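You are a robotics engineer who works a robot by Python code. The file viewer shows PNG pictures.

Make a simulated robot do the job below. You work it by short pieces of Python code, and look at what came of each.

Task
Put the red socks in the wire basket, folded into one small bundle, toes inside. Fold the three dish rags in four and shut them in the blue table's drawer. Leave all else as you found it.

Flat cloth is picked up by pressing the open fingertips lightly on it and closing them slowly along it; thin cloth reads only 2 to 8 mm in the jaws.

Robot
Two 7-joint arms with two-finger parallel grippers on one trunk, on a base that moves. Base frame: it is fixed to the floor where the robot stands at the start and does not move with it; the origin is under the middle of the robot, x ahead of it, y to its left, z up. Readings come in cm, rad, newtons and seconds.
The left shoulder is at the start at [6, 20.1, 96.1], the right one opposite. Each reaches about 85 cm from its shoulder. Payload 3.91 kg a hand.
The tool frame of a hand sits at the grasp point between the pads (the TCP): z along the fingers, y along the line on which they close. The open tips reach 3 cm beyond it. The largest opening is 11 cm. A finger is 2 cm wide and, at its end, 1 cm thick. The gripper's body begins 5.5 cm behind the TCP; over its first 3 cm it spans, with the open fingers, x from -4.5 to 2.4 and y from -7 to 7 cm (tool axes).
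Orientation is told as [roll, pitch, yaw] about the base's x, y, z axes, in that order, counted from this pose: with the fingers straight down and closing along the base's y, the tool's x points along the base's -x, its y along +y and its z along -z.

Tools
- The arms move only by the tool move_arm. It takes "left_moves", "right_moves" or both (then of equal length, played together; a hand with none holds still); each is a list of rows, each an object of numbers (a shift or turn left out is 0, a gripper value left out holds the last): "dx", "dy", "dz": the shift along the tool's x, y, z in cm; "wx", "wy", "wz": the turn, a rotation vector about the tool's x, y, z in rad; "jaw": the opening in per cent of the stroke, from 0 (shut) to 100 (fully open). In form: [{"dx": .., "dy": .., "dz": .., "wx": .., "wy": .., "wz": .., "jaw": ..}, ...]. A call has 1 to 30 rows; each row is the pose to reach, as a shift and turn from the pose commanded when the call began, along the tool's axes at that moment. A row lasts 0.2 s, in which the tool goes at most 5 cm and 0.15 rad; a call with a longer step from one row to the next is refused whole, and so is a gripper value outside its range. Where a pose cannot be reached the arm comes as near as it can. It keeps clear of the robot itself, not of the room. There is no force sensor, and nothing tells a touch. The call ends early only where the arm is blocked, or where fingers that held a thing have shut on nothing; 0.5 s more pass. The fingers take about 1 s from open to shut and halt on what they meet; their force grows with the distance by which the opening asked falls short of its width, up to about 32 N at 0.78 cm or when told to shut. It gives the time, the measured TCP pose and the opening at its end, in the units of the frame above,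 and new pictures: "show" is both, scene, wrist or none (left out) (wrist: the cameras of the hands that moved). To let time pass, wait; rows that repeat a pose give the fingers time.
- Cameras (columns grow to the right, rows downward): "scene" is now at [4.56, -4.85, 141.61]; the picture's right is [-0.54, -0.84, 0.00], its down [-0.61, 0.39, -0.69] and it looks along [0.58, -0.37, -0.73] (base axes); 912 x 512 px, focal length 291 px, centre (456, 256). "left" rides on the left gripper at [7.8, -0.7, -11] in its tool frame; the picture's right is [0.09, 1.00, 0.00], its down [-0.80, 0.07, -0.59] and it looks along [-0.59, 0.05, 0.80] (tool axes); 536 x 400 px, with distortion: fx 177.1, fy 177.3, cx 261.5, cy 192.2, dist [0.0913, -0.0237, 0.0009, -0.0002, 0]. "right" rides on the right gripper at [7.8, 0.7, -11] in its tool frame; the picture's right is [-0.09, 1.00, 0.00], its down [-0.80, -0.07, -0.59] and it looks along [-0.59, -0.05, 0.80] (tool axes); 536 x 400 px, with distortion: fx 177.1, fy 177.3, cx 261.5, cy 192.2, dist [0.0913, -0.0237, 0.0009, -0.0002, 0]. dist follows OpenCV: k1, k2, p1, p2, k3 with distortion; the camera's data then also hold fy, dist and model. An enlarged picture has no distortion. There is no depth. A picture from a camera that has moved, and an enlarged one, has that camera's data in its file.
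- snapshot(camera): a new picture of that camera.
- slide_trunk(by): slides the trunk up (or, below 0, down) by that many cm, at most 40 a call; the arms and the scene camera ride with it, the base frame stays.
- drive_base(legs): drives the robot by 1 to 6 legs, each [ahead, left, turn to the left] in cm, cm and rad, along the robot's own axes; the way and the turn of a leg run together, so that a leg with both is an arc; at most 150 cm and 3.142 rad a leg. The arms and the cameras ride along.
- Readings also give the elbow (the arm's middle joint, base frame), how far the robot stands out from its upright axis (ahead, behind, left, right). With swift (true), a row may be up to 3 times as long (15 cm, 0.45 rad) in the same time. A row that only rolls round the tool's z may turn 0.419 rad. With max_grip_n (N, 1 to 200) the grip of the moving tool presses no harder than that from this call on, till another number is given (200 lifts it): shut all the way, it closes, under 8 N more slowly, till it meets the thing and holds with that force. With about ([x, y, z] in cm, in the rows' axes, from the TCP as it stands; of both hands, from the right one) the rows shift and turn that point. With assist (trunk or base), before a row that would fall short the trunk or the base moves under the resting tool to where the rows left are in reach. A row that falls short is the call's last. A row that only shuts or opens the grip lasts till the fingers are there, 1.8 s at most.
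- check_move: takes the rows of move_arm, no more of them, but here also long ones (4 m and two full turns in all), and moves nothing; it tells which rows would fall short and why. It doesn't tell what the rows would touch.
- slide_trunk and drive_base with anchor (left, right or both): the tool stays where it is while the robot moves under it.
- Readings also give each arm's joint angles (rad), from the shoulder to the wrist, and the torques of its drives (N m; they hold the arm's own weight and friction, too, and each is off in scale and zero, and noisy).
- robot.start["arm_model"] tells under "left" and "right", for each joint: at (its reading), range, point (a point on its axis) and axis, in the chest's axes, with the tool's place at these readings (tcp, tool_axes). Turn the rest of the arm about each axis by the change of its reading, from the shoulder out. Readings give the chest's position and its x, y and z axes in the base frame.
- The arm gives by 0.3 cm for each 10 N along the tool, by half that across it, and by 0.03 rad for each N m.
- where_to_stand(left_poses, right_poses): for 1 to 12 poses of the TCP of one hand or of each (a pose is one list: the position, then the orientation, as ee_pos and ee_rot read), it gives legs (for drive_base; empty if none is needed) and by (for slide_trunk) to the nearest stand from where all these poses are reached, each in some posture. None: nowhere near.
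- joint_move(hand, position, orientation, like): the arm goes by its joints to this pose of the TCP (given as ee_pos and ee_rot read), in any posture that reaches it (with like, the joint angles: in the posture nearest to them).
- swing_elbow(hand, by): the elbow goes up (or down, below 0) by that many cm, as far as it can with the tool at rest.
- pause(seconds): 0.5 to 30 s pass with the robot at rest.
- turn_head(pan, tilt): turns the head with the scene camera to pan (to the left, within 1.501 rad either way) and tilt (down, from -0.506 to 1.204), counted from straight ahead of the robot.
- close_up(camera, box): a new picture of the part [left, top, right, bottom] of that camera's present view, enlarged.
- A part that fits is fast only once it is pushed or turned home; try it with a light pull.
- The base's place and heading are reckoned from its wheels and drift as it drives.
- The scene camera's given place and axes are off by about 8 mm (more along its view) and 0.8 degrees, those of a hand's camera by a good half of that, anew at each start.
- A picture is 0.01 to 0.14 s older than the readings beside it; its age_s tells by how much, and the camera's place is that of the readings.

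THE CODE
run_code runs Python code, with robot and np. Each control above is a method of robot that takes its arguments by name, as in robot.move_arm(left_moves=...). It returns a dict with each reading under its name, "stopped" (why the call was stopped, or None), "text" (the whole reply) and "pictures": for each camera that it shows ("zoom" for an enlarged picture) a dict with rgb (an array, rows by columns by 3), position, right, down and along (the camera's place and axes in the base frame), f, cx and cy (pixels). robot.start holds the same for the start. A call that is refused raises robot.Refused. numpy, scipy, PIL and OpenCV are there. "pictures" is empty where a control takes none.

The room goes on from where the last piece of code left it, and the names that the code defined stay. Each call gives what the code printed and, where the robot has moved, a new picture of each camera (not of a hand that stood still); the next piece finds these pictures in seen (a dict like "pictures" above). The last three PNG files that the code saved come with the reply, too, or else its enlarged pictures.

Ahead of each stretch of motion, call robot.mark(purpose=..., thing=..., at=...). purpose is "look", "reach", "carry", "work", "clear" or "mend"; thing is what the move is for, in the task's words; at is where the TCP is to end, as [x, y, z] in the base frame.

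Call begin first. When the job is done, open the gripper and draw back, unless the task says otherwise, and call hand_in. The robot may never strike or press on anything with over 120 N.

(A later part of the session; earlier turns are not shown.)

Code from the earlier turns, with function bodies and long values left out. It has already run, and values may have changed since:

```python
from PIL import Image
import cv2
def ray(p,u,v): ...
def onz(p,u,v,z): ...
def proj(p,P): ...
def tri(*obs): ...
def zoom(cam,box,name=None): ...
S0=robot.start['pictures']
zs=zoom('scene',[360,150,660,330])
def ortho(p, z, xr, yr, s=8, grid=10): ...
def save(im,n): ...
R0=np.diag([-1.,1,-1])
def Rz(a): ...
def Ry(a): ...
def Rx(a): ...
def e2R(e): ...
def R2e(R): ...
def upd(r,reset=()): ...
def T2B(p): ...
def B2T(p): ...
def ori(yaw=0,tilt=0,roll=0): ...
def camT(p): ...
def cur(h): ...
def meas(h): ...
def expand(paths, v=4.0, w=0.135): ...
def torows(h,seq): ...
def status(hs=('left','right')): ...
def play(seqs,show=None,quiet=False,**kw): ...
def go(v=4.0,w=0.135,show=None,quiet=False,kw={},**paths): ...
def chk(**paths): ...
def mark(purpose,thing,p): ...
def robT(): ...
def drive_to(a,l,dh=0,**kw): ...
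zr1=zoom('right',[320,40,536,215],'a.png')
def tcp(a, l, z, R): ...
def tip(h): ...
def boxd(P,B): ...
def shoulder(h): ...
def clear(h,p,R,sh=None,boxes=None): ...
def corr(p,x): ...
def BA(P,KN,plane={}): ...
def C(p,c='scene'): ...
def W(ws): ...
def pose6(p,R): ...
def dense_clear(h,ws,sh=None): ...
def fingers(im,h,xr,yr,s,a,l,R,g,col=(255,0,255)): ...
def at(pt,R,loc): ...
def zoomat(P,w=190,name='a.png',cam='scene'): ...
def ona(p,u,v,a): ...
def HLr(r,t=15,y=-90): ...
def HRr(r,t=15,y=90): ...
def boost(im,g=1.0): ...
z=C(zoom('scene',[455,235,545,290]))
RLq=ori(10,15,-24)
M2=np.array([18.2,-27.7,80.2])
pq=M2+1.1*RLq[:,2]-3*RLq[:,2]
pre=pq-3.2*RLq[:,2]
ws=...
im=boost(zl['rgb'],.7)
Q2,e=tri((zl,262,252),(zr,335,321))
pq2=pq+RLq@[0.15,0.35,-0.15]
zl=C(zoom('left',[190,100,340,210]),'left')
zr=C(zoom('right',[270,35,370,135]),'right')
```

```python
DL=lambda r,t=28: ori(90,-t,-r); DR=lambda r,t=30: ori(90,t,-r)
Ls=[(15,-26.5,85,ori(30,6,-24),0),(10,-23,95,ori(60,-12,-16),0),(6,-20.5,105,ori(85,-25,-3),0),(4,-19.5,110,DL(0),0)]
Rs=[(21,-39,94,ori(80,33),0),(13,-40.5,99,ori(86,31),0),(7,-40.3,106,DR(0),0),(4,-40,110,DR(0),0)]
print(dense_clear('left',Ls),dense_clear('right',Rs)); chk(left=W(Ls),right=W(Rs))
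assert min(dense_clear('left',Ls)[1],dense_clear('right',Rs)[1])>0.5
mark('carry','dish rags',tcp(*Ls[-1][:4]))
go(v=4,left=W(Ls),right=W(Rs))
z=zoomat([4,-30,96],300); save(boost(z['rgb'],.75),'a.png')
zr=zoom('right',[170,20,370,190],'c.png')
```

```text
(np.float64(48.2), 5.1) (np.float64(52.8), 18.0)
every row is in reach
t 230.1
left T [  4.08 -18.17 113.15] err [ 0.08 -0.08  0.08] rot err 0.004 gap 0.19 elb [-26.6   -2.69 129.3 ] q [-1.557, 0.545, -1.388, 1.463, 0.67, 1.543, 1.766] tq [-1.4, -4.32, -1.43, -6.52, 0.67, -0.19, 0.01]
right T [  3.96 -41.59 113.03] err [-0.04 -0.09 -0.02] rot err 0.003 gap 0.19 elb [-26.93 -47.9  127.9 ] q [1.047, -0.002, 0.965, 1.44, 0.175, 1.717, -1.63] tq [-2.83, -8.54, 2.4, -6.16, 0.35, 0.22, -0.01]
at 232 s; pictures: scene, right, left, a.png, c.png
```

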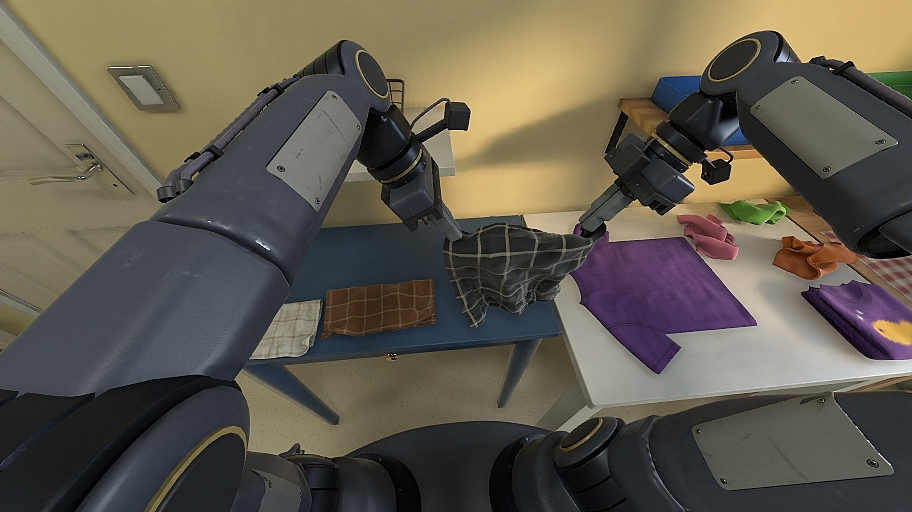

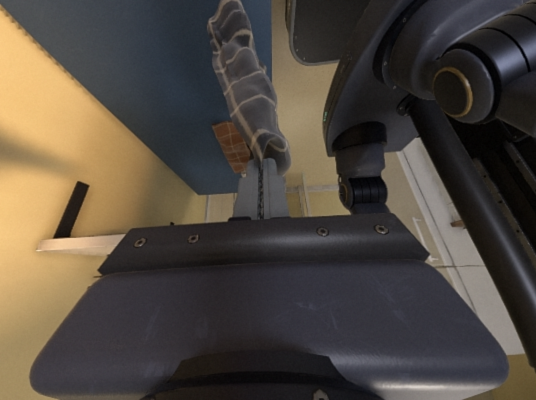

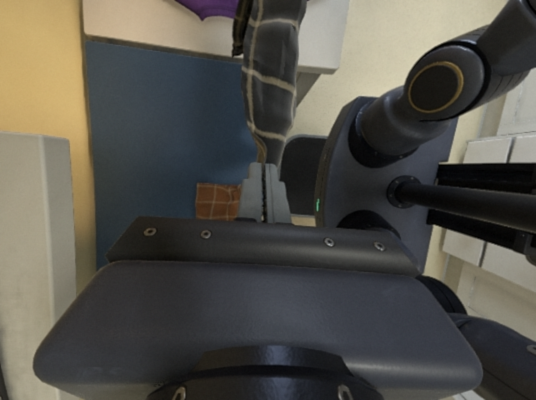

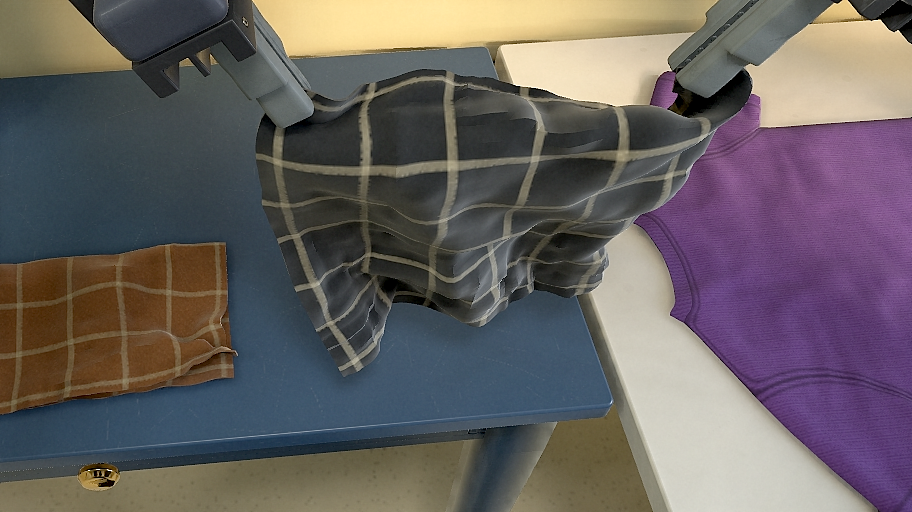

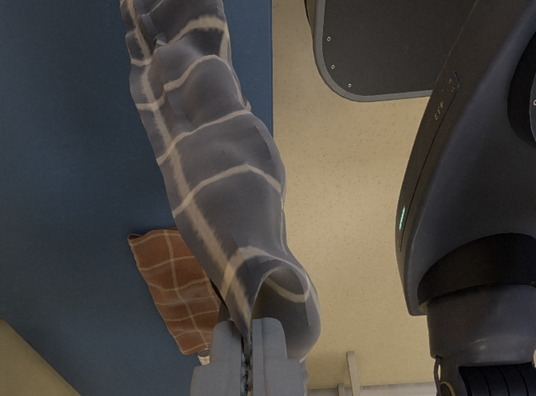

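```python
def lean(yaw,side=0,fwd=0): return Ry(-np.radians(fwd))@Rx(np.radians(side))@Rz(np.radians(yaw))@R0
Rs=[(3,-40.3,110,lean(45,25),0),(1,-40.6,109.5,lean(0,20),0),(-2,-40.8,108,lean(-45,15),0),(-4.5,-41,105.5,lean(-90,10),0)]
Ls=[(3,-19.3,110,DL(0),0),(1,-19.1,109.5,DL(0),0),(-2,-18.9,108,DL(0),0),(-4.5,-18.7,105.5,DL(0),0)]
chk(left=W(Ls),right=W(Rs))
mark('work','dish rags',tcp(27,-18.7,81.5,DL(30)))
go(v=3,w=0.145,left=W(Ls),right=W(Rs))
z=zoomat([-4.5,-30,94],300); save(boost(z['rgb'],.75),'a.png')
```

```text
every row is in reach
t 238.8
left T [ -4.46 -17.3  108.61] err [ 0.04 -0.01  0.04] rot err 0.005 gap 0.19 elb [-33.85   2.82 129.1 ] q [-2.084, 0.433, -1.688, 1.829, 0.572, 1.347, 1.84] tq [-0.52, -1.55, -1.16, -6.16, 0.59, -0.37, -0.02]
right T [ -4.58 -41.57 108.58] err [-0.08 -0.05 -0.03] rot err 0.004 gap 0.19 elb [-25.93 -22.39 126.7 ] q [1.611, -0.778, 0.815, 1.794, 0.436, 1.763, 0.77] tq [-2.11, 2.43, -1.64, -5.92, 0.0, 0.24, -0.03]
at 239 s; pictures: scene, right, left, a.png
```

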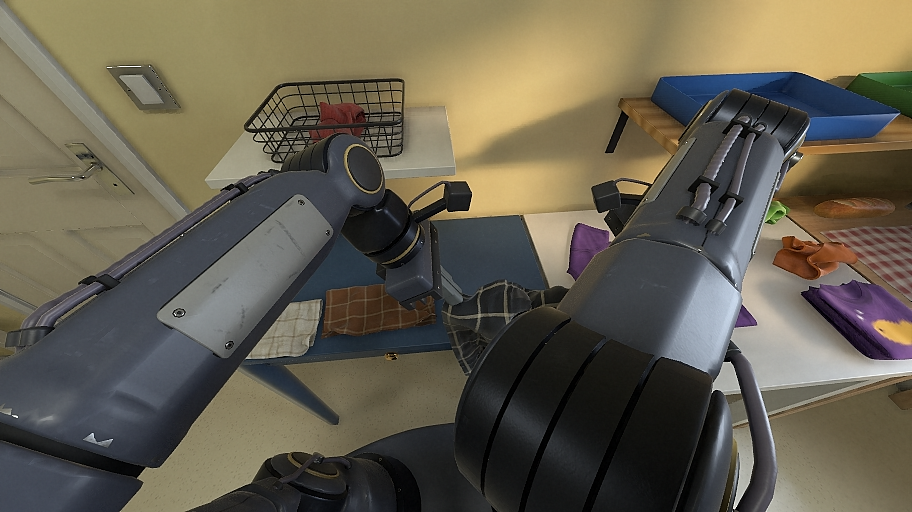

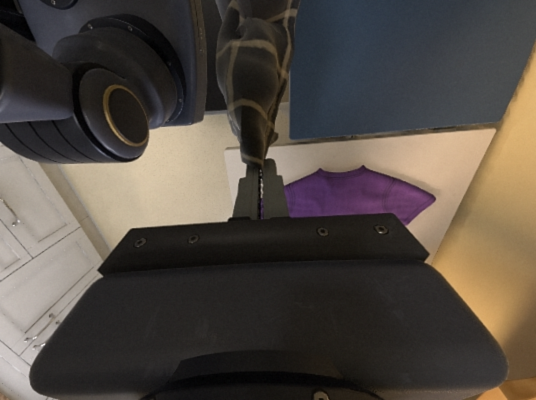

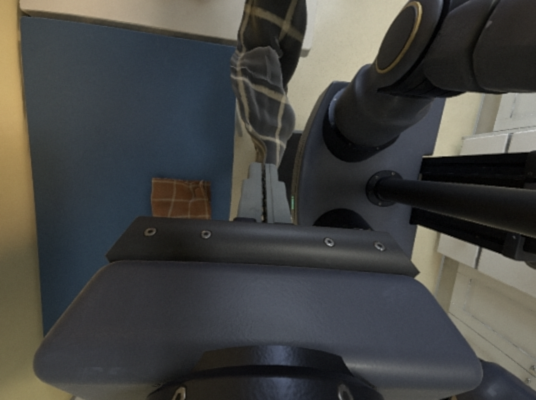

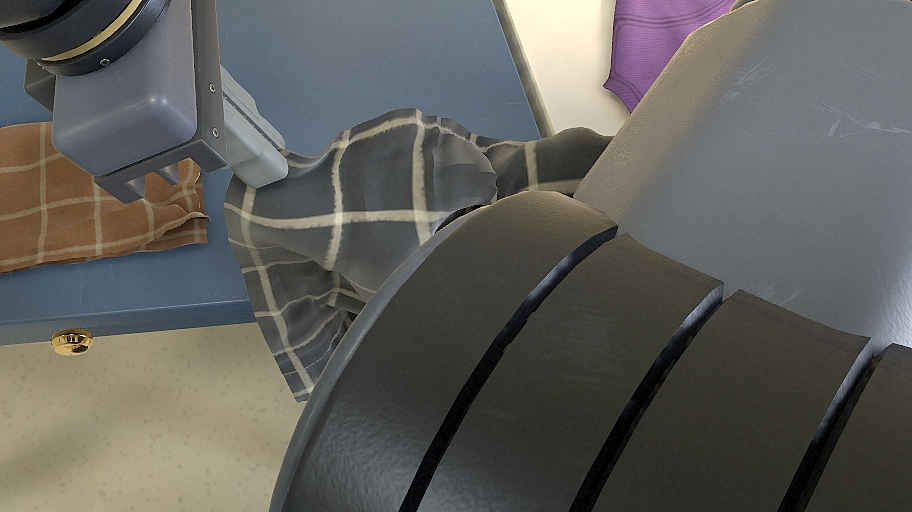

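```python
zr=C(zoom('right',[140,0,400,200]),'right'); save(boost(zr['rgb'],.6),'a.png')
zl=C(zoom('left',[140,0,400,200]),'left'); save(boost(zl['rgb'],.6),'b.png')
pth=[(-4,97,0,0),(-2.5,88,0,0),(0.5,82.5,5,0),(8,81.5,15,0),(16,81.5,26,0),(26,81.5,32,0)]
Ls=[(a,-18.0,z,lean(90,-25,r),0) for a,z,r,_ in pth]; Rs=[(a,-42,z,lean(-90,15,r),0) for a,z,r,_ in pth]
print(dense_clear('left',Ls),dense_clear('right',Rs)); chk(left=W(Ls),right=W(Rs))
```

```text
(np.float64(43.5), 4.9) (np.float64(42.9), 19.5)
every row is in reach
at 239 s; pictures: scene, a.png, b.png
```

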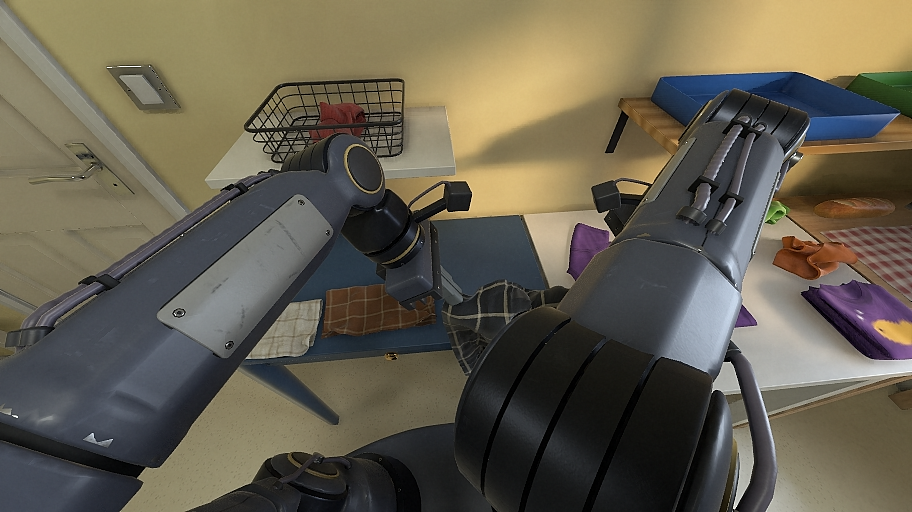

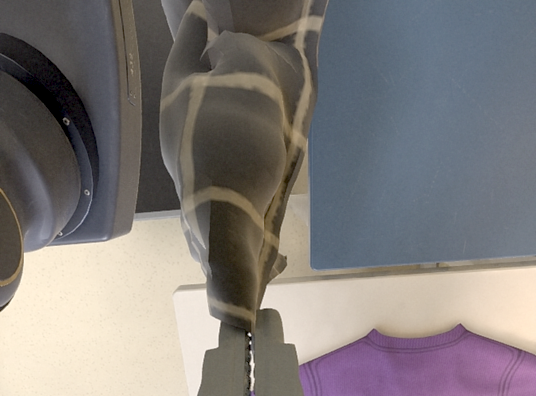

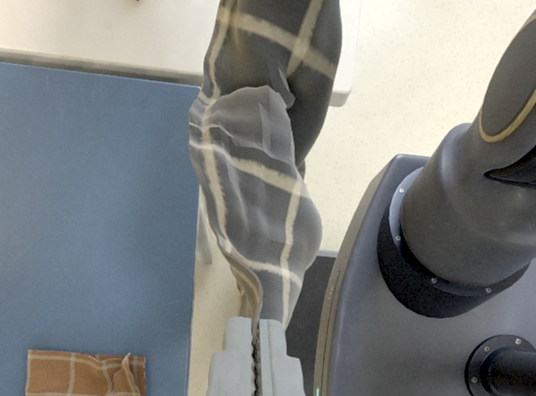

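```python
go(v=3,left=W(Ls[:1]),right=W(Rs[:1]))
zr=C(zoom('right',[140,0,400,200]),'right'); zl=C(zoom('left',[140,0,400,200]),'left'); save(np.hstack([boost(zl['rgb'],.6),boost(zr['rgb'],.6)]),'b.png')
```

```text
t 240.7
left T [ -3.98 -16.73 100.13] err [0.02 0.01 0.03] rot err 0.003 gap 0.19 elb [-32.15   0.69 129.3 ] q [-1.923, 0.471, -1.532, 2.033, 0.613, 1.129, 1.693] tq [-0.76, -2.7, -1.39, -6.22, 0.48, -0.14, 0.11]
right T [ -4.02 -42.88 100.1 ] err [-0.02 -0.1  -0.03] rot err 0.001 gap 0.19 elb [-23.9  -25.37 127.9 ] q [1.71, -0.689, 0.948, 2.005, 0.487, 1.513, 0.688] tq [-1.64, 1.54, -1.34, -5.89, 0.15, 0.26, 0.06]
at 241 s; pictures: scene, right, left, b.png
```

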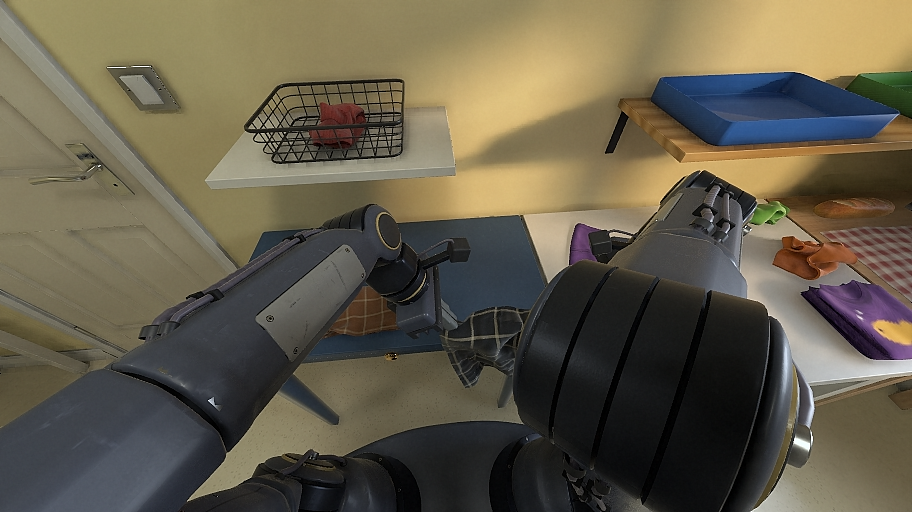

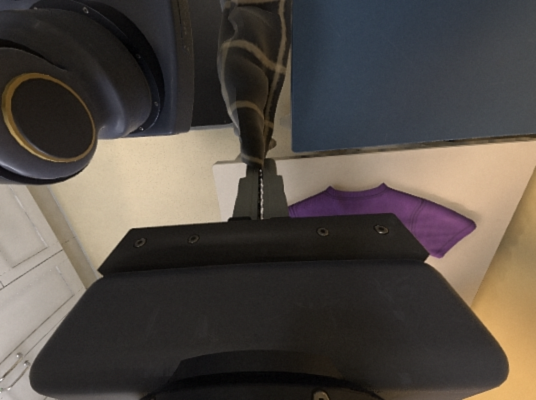

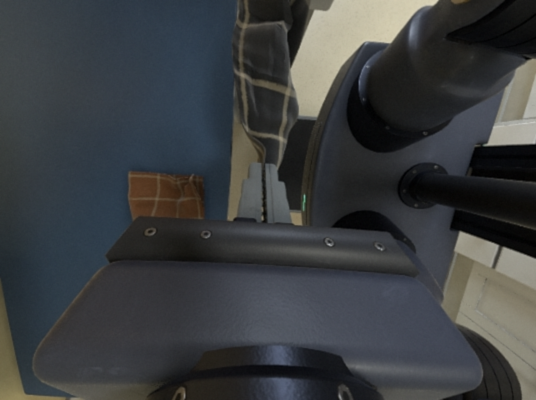

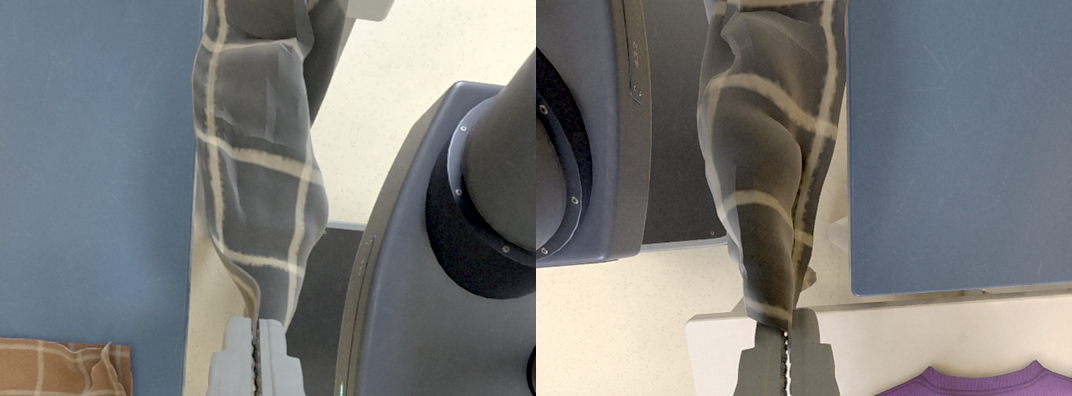

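```python
Rs=[(a,-42.6,z,lean(-90,15,r),0) for a,z,r,_ in pth]
go(v=2.8,left=W(Ls[1:]),right=W(Rs[1:]))
z=zoomat([13,-30,78],210); save(boost(z['rgb'],.75),'a.png')
save(boost(ortho(z,78.3,(-4,32),(-48,-12),18,5),.75),'b.png')
```

```text
t 246.5
left T [ 24.59 -16.78  84.12] err [ 0.03 -0.05 -0.01] rot err 0.005 gap 0.19 elb [ -8.08  -8.14 121.4 ] q [-0.817, 0.948, -0.777, 1.686, 1.449, 0.51, 0.545] tq [-4.63, -13.5, -1.51, -5.15, 0.46, -0.21, 0.02]
right T [ 24.42 -43.57  84.08] err [-0.04 -0.19 -0.07] rot err 0.007 gap 0.19 elb [-11.23 -56.77 118.  ] q [0.634, 0.616, 0.548, 1.707, -0.571, 0.4, 1.621] tq [-4.25, -15.27, 4.39, -4.4, -0.02, -0.53, -0.05]
at 246 s; pictures: scene, right, left, a.png, b.png
```

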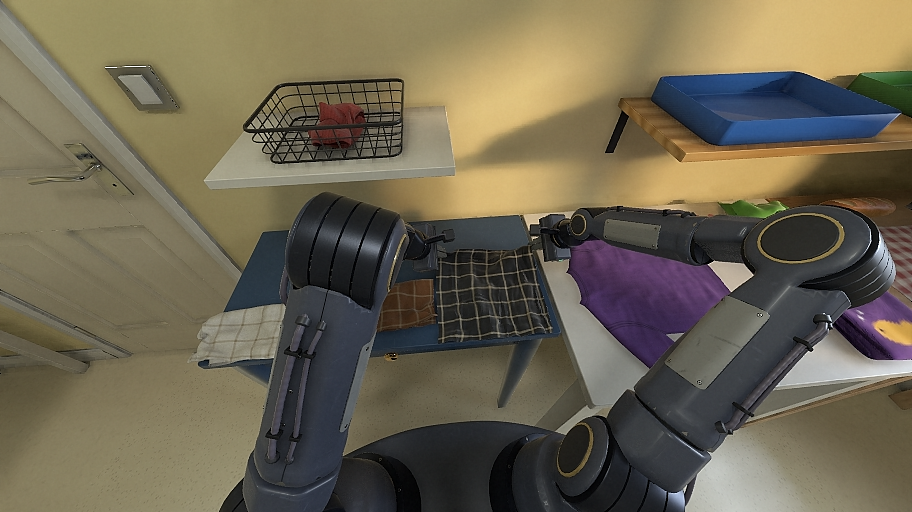

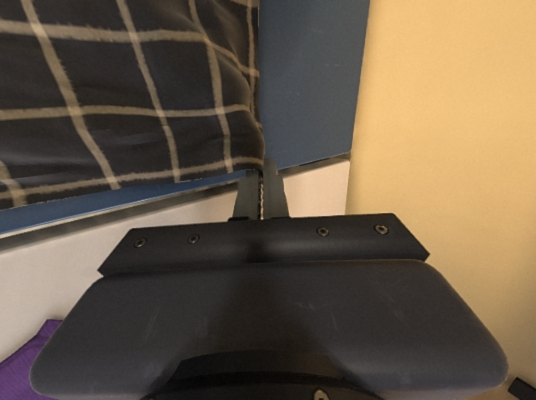

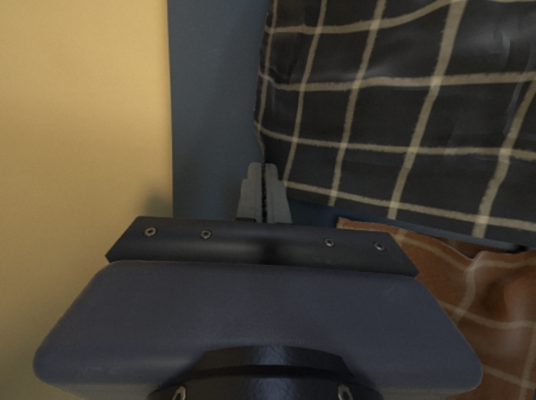

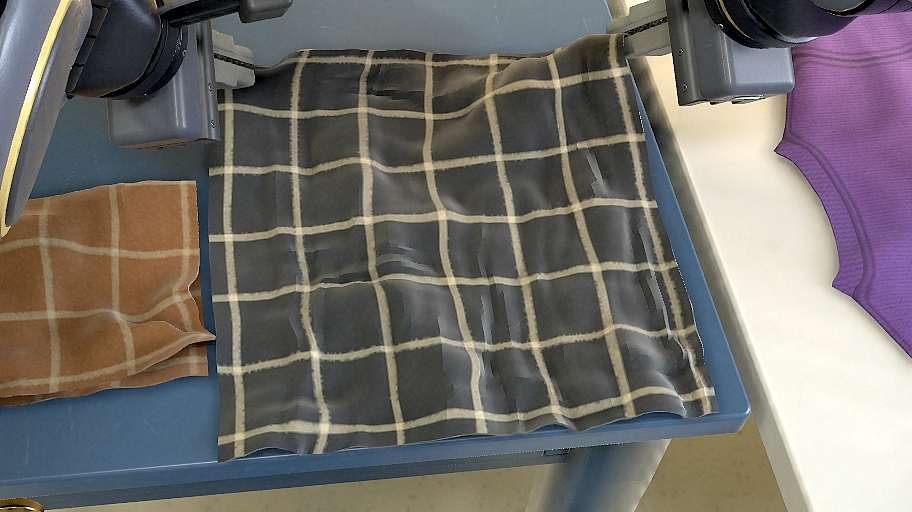

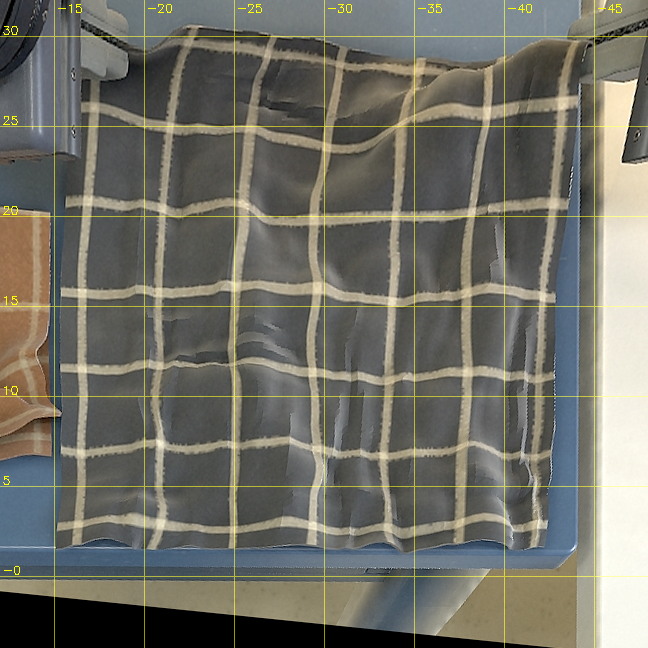

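```python
pth=[(29.3,81.3,0.2),(27.5,84.3,0.3),(23,87.8,.45),(17.5,89.5,.6),(12,88,.8),(7.8,84,.95),(6.0,79.8,1)]
Ls=[(a,-18.0+1.0*s,z,lean(90,-25,33),0) for a,z,s in pth]; Rs=[(a-0.3*s,-42.6+1.0*s,z,lean(-90,15,33),0) for a,z,s in pth]
print(dense_clear('left',Ls),dense_clear('right',Rs)); chk(left=W(Ls),right=W(Rs))
assert min(dense_clear('left',Ls)[1],dense_clear('right',Rs)[1])>0.5
mark('work','dish rags',tcp(*Ls[-1][:4]))
go(v=2.6,left=W(Ls),right=W(Rs))
z=zoomat([11,-29,78],190); save(boost(z['rgb'],.75),'a.png')
save(boost(ortho(z,78.6,(-2,24),(-48,-12),20,5),.75),'b.png')
save(boost(np.hstack([zoom('left',[120,20,400,230])['rgb'],zoom('right',[120,20,400,230])['rgb']]),.7),'c.png')
```

```text
(np.float64(46.1), 2.2) (np.float64(45.6), 16.5)
every row is in reach
t 251.3
left T [  4.62 -15.8   82.43] err [ 0.1  -0.07  0.03] rot err 0.003 gap 0.19 elb [-19.62 -10.68 125.7 ] q [-1.278, 0.829, -0.941, 2.389, 2.279, 0.565, -0.194] tq [-2.05, -8.21, -1.93, -3.02, 0.36, 0.32, -0.01]
right T [  4.11 -42.44  82.39] err [-0.01 -0.07 -0.04] rot err 0.004 gap 0.19 elb [-23.99 -55.08 124.  ] q [1.218, 0.255, 0.853, 2.412, -0.054, 0.037, 1.011] tq [-2.45, -9.74, 2.31, -2.37, -0.05, -0.43, 0.03]
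at 251 s; pictures: scene, right, left, a.png, b.png, c.png
```

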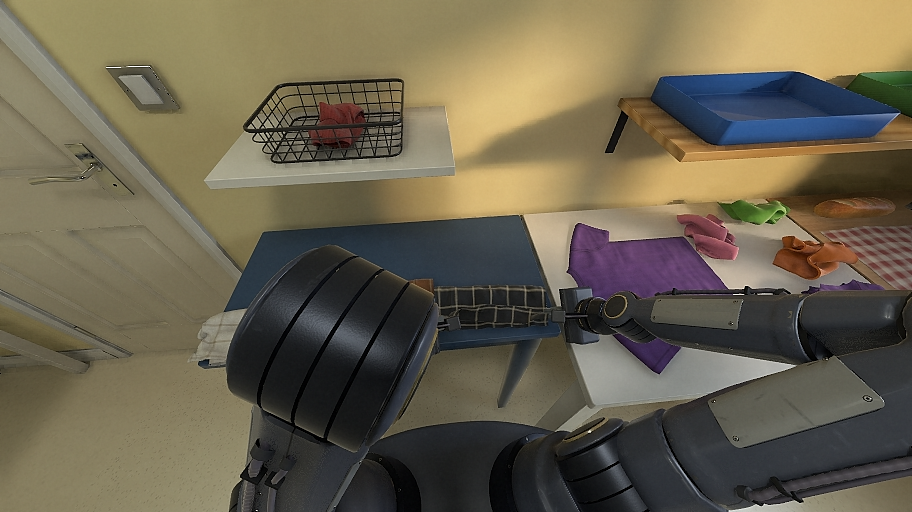

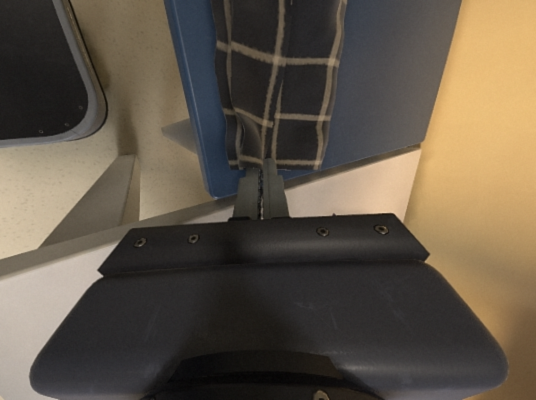

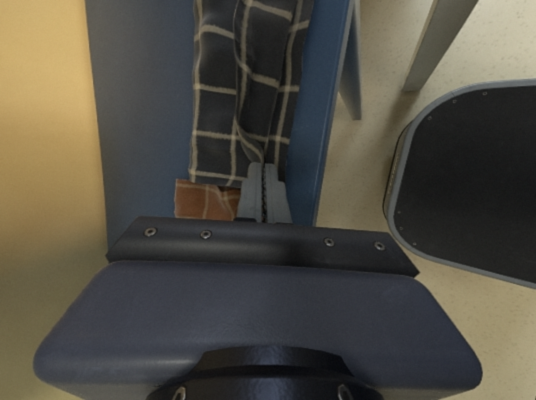

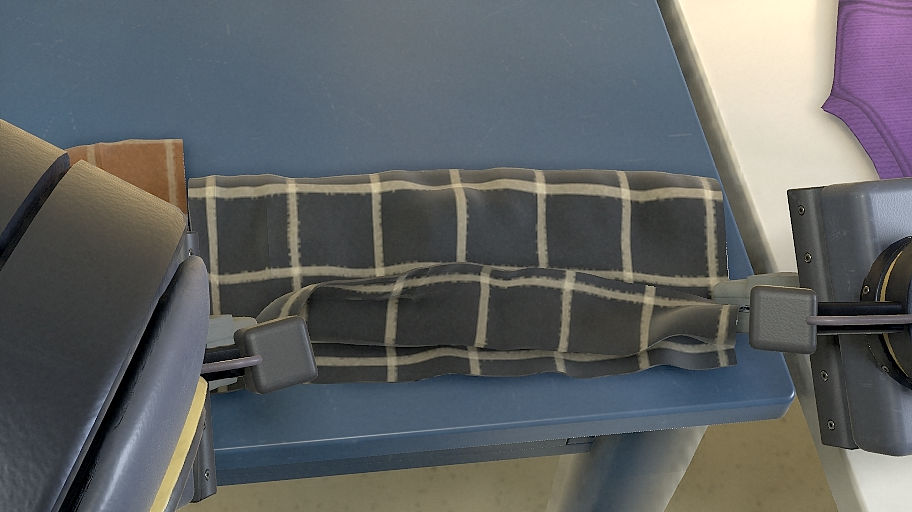

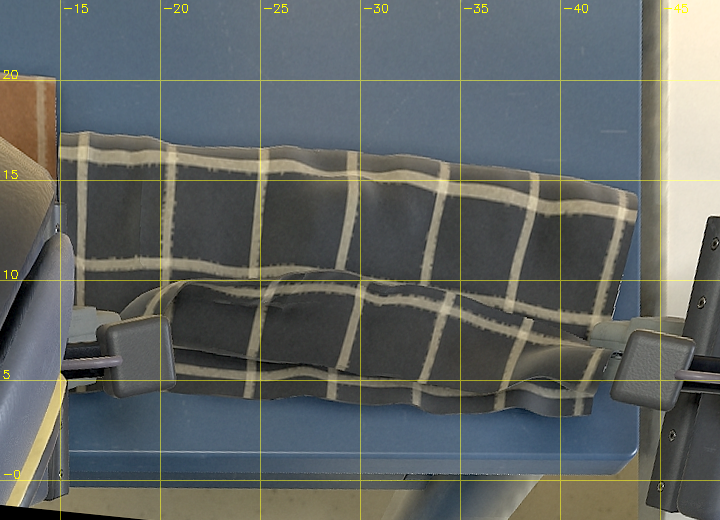

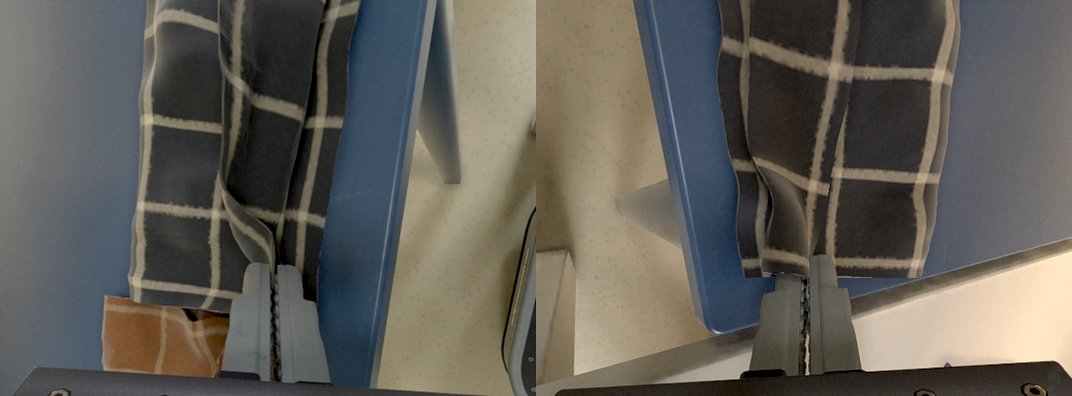

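```python
pth=[(9,83.8),(15,86.3),(21,85.3),(26.5,82.3)]
Ls=[(a,-16.8,z,lean(90,-25,33),0) for a,z in pth]; Rs=[(a-0.8,-41.9,z,lean(-90,15,33),0) for a,z in pth]
assert min(dense_clear('left',Ls)[1],dense_clear('right',Rs)[1])>0.5
mark('mend','dish rags',tcp(8.8,-16.8,80.5,lean(90,-25,33)))
go(v=2.8,left=W(Ls),right=W(Rs))
z=zoomat([14,-29,78],190); save(boost(z['rgb'],.75),'a.png')
save(boost(ortho(z,78.4,(-2,32),(-48,-12),18,5),.75),'b.png')
```

```text
t 254.6
left T [ 25.06 -15.57  84.89] err [ 0.04 -0.04 -0.01] rot err 0.003 gap 0.19 elb [ -7.96  -6.66 122.  ] q [-0.78, 0.908, -0.749, 1.689, 1.419, 0.49, 0.524] tq [-4.48, -13.59, -1.77, -5.09, 0.37, -0.17, -0.03]
right T [ 24.08 -42.85  84.83] err [-0.04 -0.18 -0.1 ] rot err 0.007 gap 0.19 elb [-11.45 -55.17 119.5 ] q [0.555, 0.571, 0.454, 1.735, -0.454, 0.358, 1.538] tq [-4.11, -14.96, 4.41, -4.52, 0.05, -0.54, -0.04]
at 255 s; pictures: scene, right, left, a.png, b.png
```

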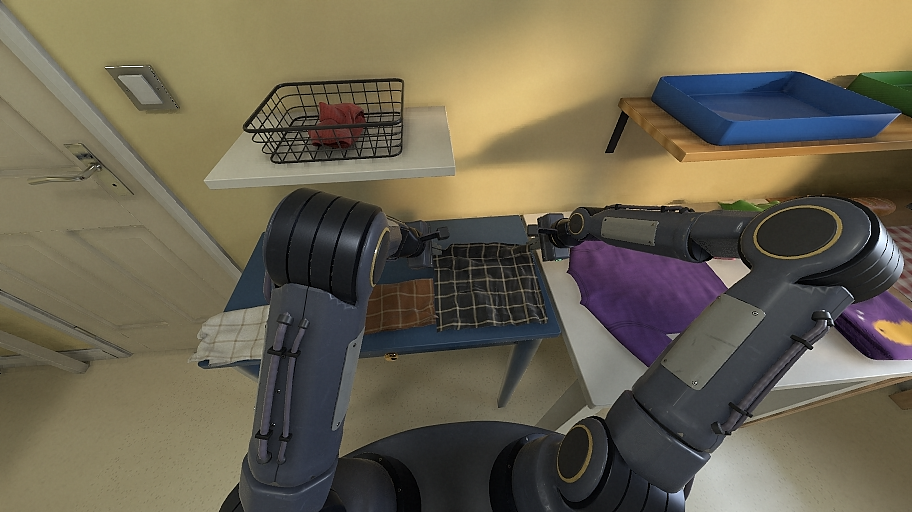

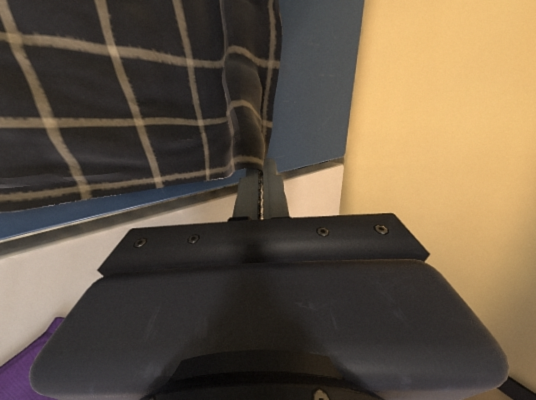

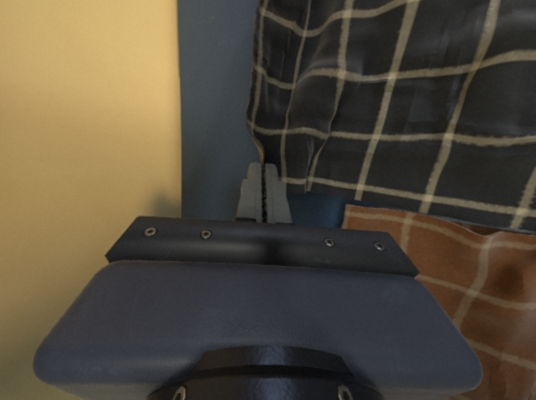

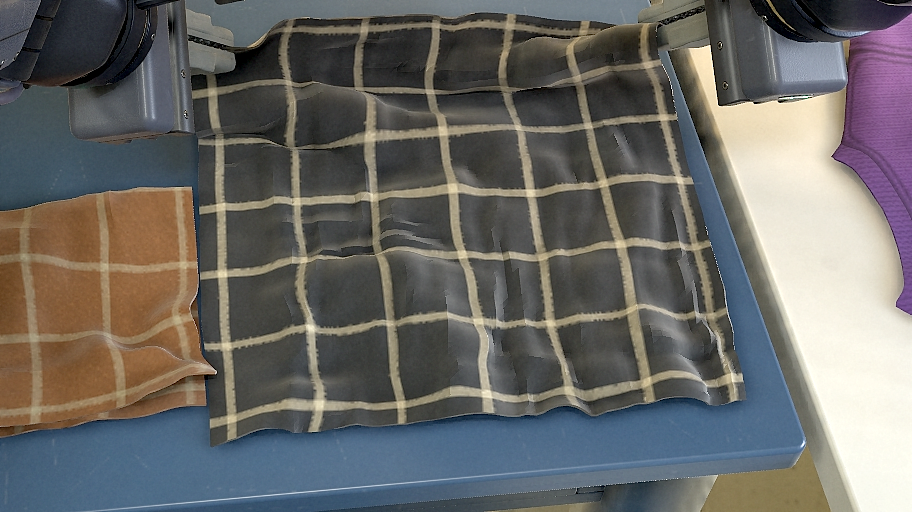

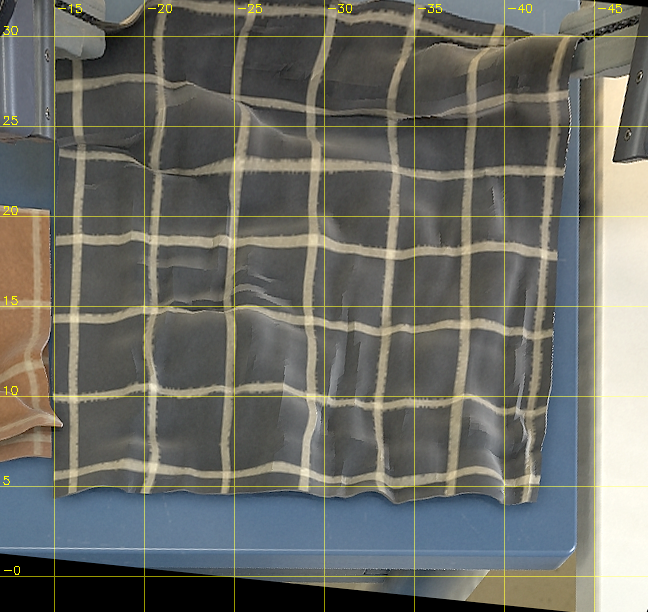

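```python
pth=[(24,84.3,0),(19.5,85.5,.3),(15,84.7,.7),(11.7,82.3,1)]
Ls=[(a-1.0*s,-16.8,z,lean(90,-25,33+7*s),0) for a,z,s in pth]; Rs=[(a-0.5+1.0*s,-41.8,z,lean(-90,15,33+7*s),0) for a,z,s in pth]
assert min(dense_clear('left',Ls)[1],dense_clear('right',Rs)[1])>0.5
go(v=2.4,left=W(Ls),right=W(Rs))
z=zoomat([12,-29,78],170); save(boost(z['rgb'],.75),'a.png')
save(boost(ortho(z,79,(-2,24),(-48,-12),20,5),.75),'b.png')
save(boost(np.hstack([zoom('left',[120,20,400,230])['rgb'],zoom('right',[120,20,400,230])['rgb']]),.7),'c.png')
```

```text
t 257.2
left T [  9.   -15.64  84.7 ] err [ 0.05 -0.1   0.03] rot err 0.003 gap 0.19 elb [-18.42  -9.33 126.  ] q [-1.215, 0.799, -0.935, 2.313, 2.363, 0.552, -0.347] tq [-1.78, -9.06, -1.42, -3.48, 0.25, 0.4, 0.09]
right T [ 10.3  -42.76  84.64] err [-0.03 -0.18 -0.06] rot err 0.006 gap 0.19 elb [-21.77 -56.05 123.1 ] q [1.061, 0.318, 0.782, 2.278, -0.274, 0.002, 1.25] tq [-3.01, -10.5, 2.85, -3.29, -0.13, -0.53, 0.05]
at 257 s; pictures: scene, right, left, a.png, b.png, c.png
```

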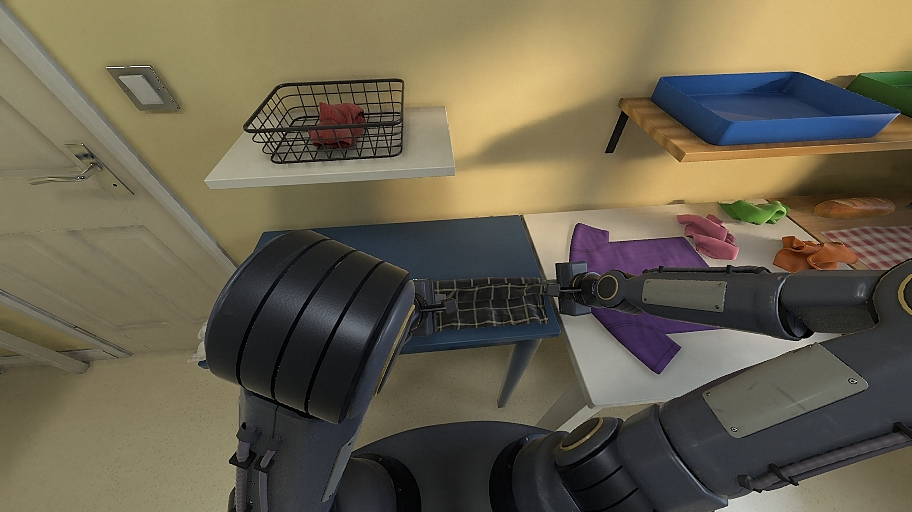

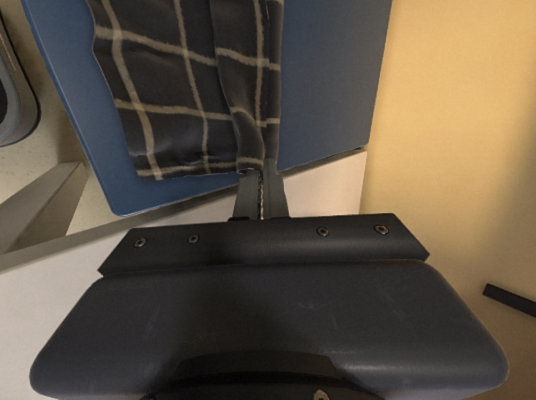

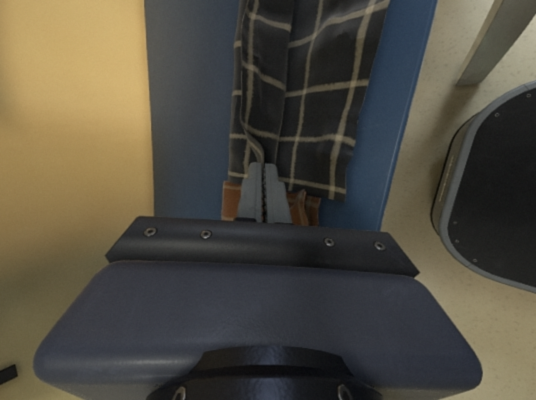

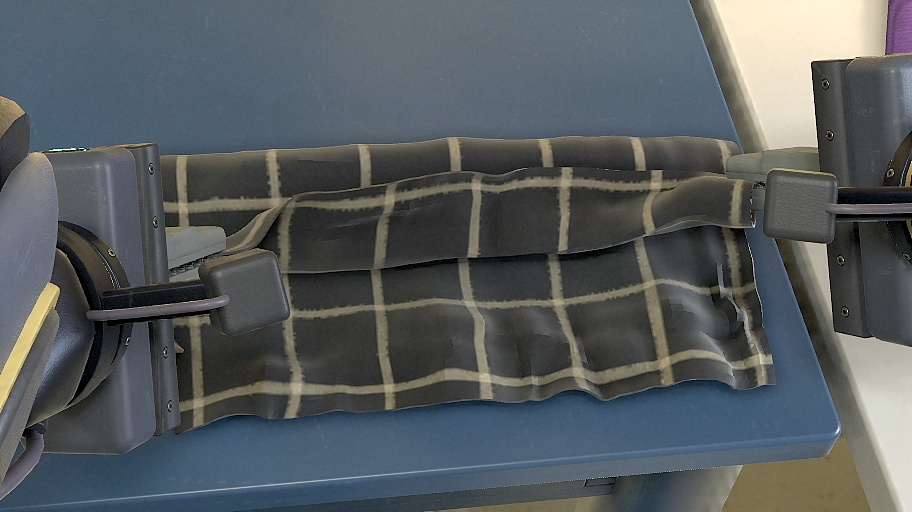

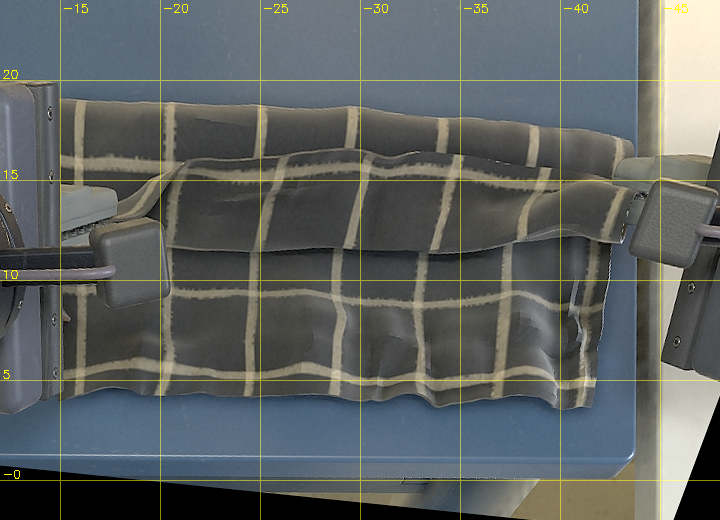

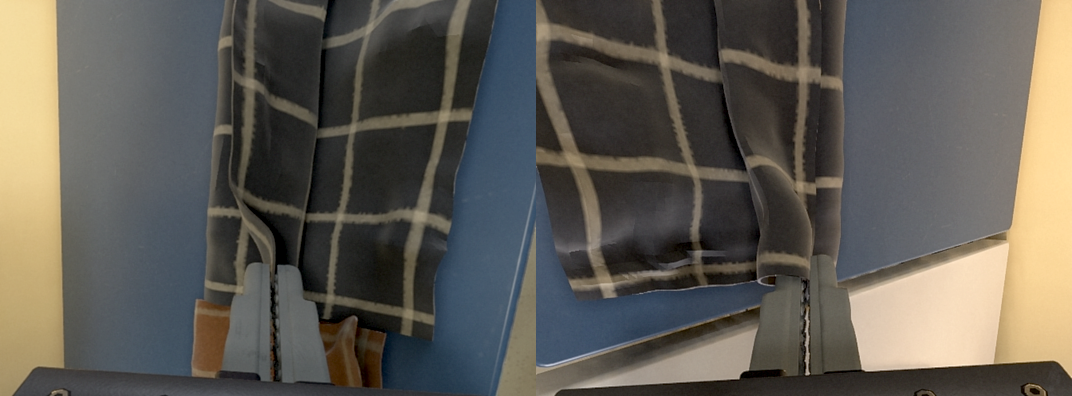

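```python
Ls=[(9.4,-16.8,80.6,lean(90,-22,40),0,2),(8.6,-17.6,80.3,lean(90,-18,25),26,3),(5.2,-17.9,79.7,lean(90,-15,12),28,2),(1.5,-17.9,79.9,lean(90,-15,6),28,2),(0,-16,86,lean(80,-15,3),28)]
Rs=[(12.0,-41.8,80.8,lean(-90,15,40),0,2),(10.4,-41.2,80.5,lean(-90,15,25),26,3),(6,-40.7,79.8,lean(-90,15,12),28,2),(1.5,-40.5,79.9,lean(-90,15,6),28,2),(0,-42,86,lean(-80,15,3),28)]
mark('clear','dish rags',tcp(*Ls[-1][:4]))
go(v=2.6,left=W(Ls),right=W(Rs))
z=zoomat([12,-29,78],170); save(boost(z['rgb'],.75),'a.png')
save(boost(ortho(z,78.7,(-2,24),(-48,-12),20,5),.75),'b.png')
```

```text
t 260.4
left T [ -0.17 -15.22  89.16] err [-0.02  0.    0.05] rot err 0.004 gap 3.16 elb [-14.11  13.02 126.  ] q [-0.131, 0.389, 0.548, 2.128, 2.688, -0.737, -0.77] tq [-2.31, -7.6, 3.02, -5.22, 0.17, 0.04, 0.02]
right T [ -0.2  -42.83  89.08] err [-0.05 -0.05 -0.03] rot err 0.004 gap 3.19 elb [-26.37 -48.47 127.6 ] q [0.764, 0.023, 0.522, 2.155, -0.11, 0.895, 1.204] tq [-2.3, -7.84, 2.06, -4.53, 0.03, -0.02, 0.02]
at 260 s; pictures: scene, right, left, a.png, b.png
```

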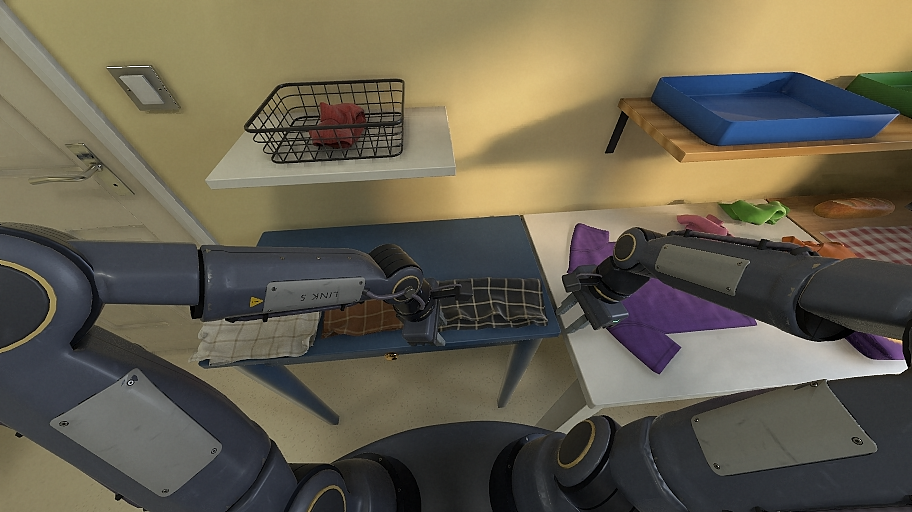

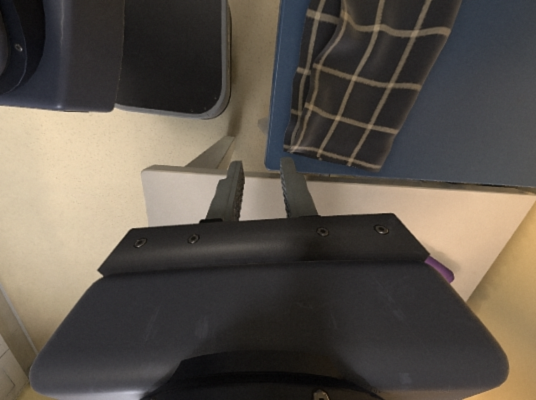

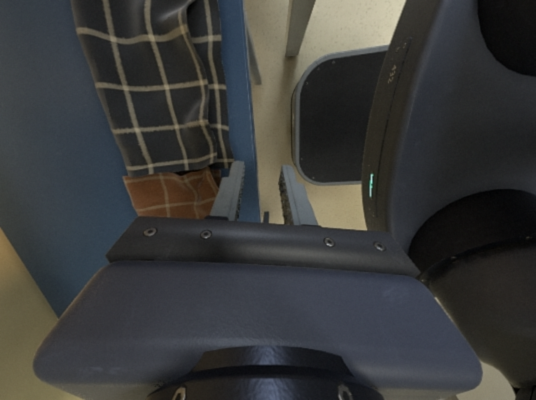

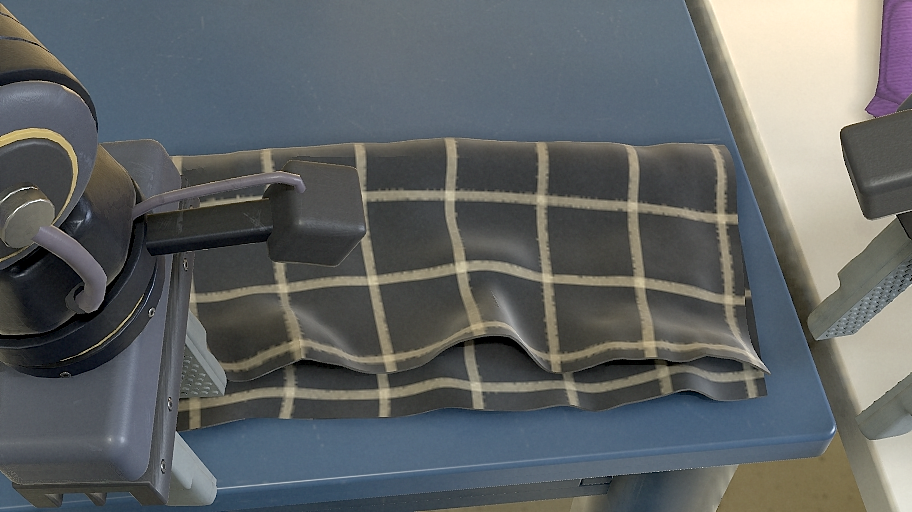

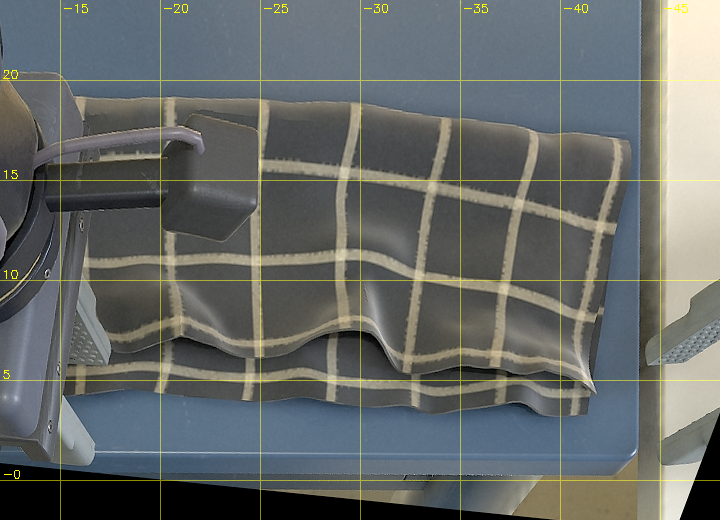

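```python
k1=C(zoom('scene',[360,338,424,374],'a.png'))
sN=robot.snapshot(camera='scene')['pictures']['scene']
k2=C(zoom('scene',[230,325,560,400],'b.png'))
Image.fromarray(np.hstack([cv2.resize(zs['rgb'][340:420,455:575],None,fx=4,fy=4,interpolation=cv2.INTER_CUBIC),cv2.resize(zr1['rgb'][10:90,50:170],None,fx=4,fy=4,interpolation=cv2.INTER_CUBIC)])).save('c.png')
zr0=[v for v in [S0['right']]][0]
print(tri((C(zs),515,386),(C(S0['right'],'right'),169,146.5)))
```

```text
(array([-0.85,  0.25, 76.12]), [0.04, 0.04])
at 260 s; pictures: a.png, b.png, c.png
```

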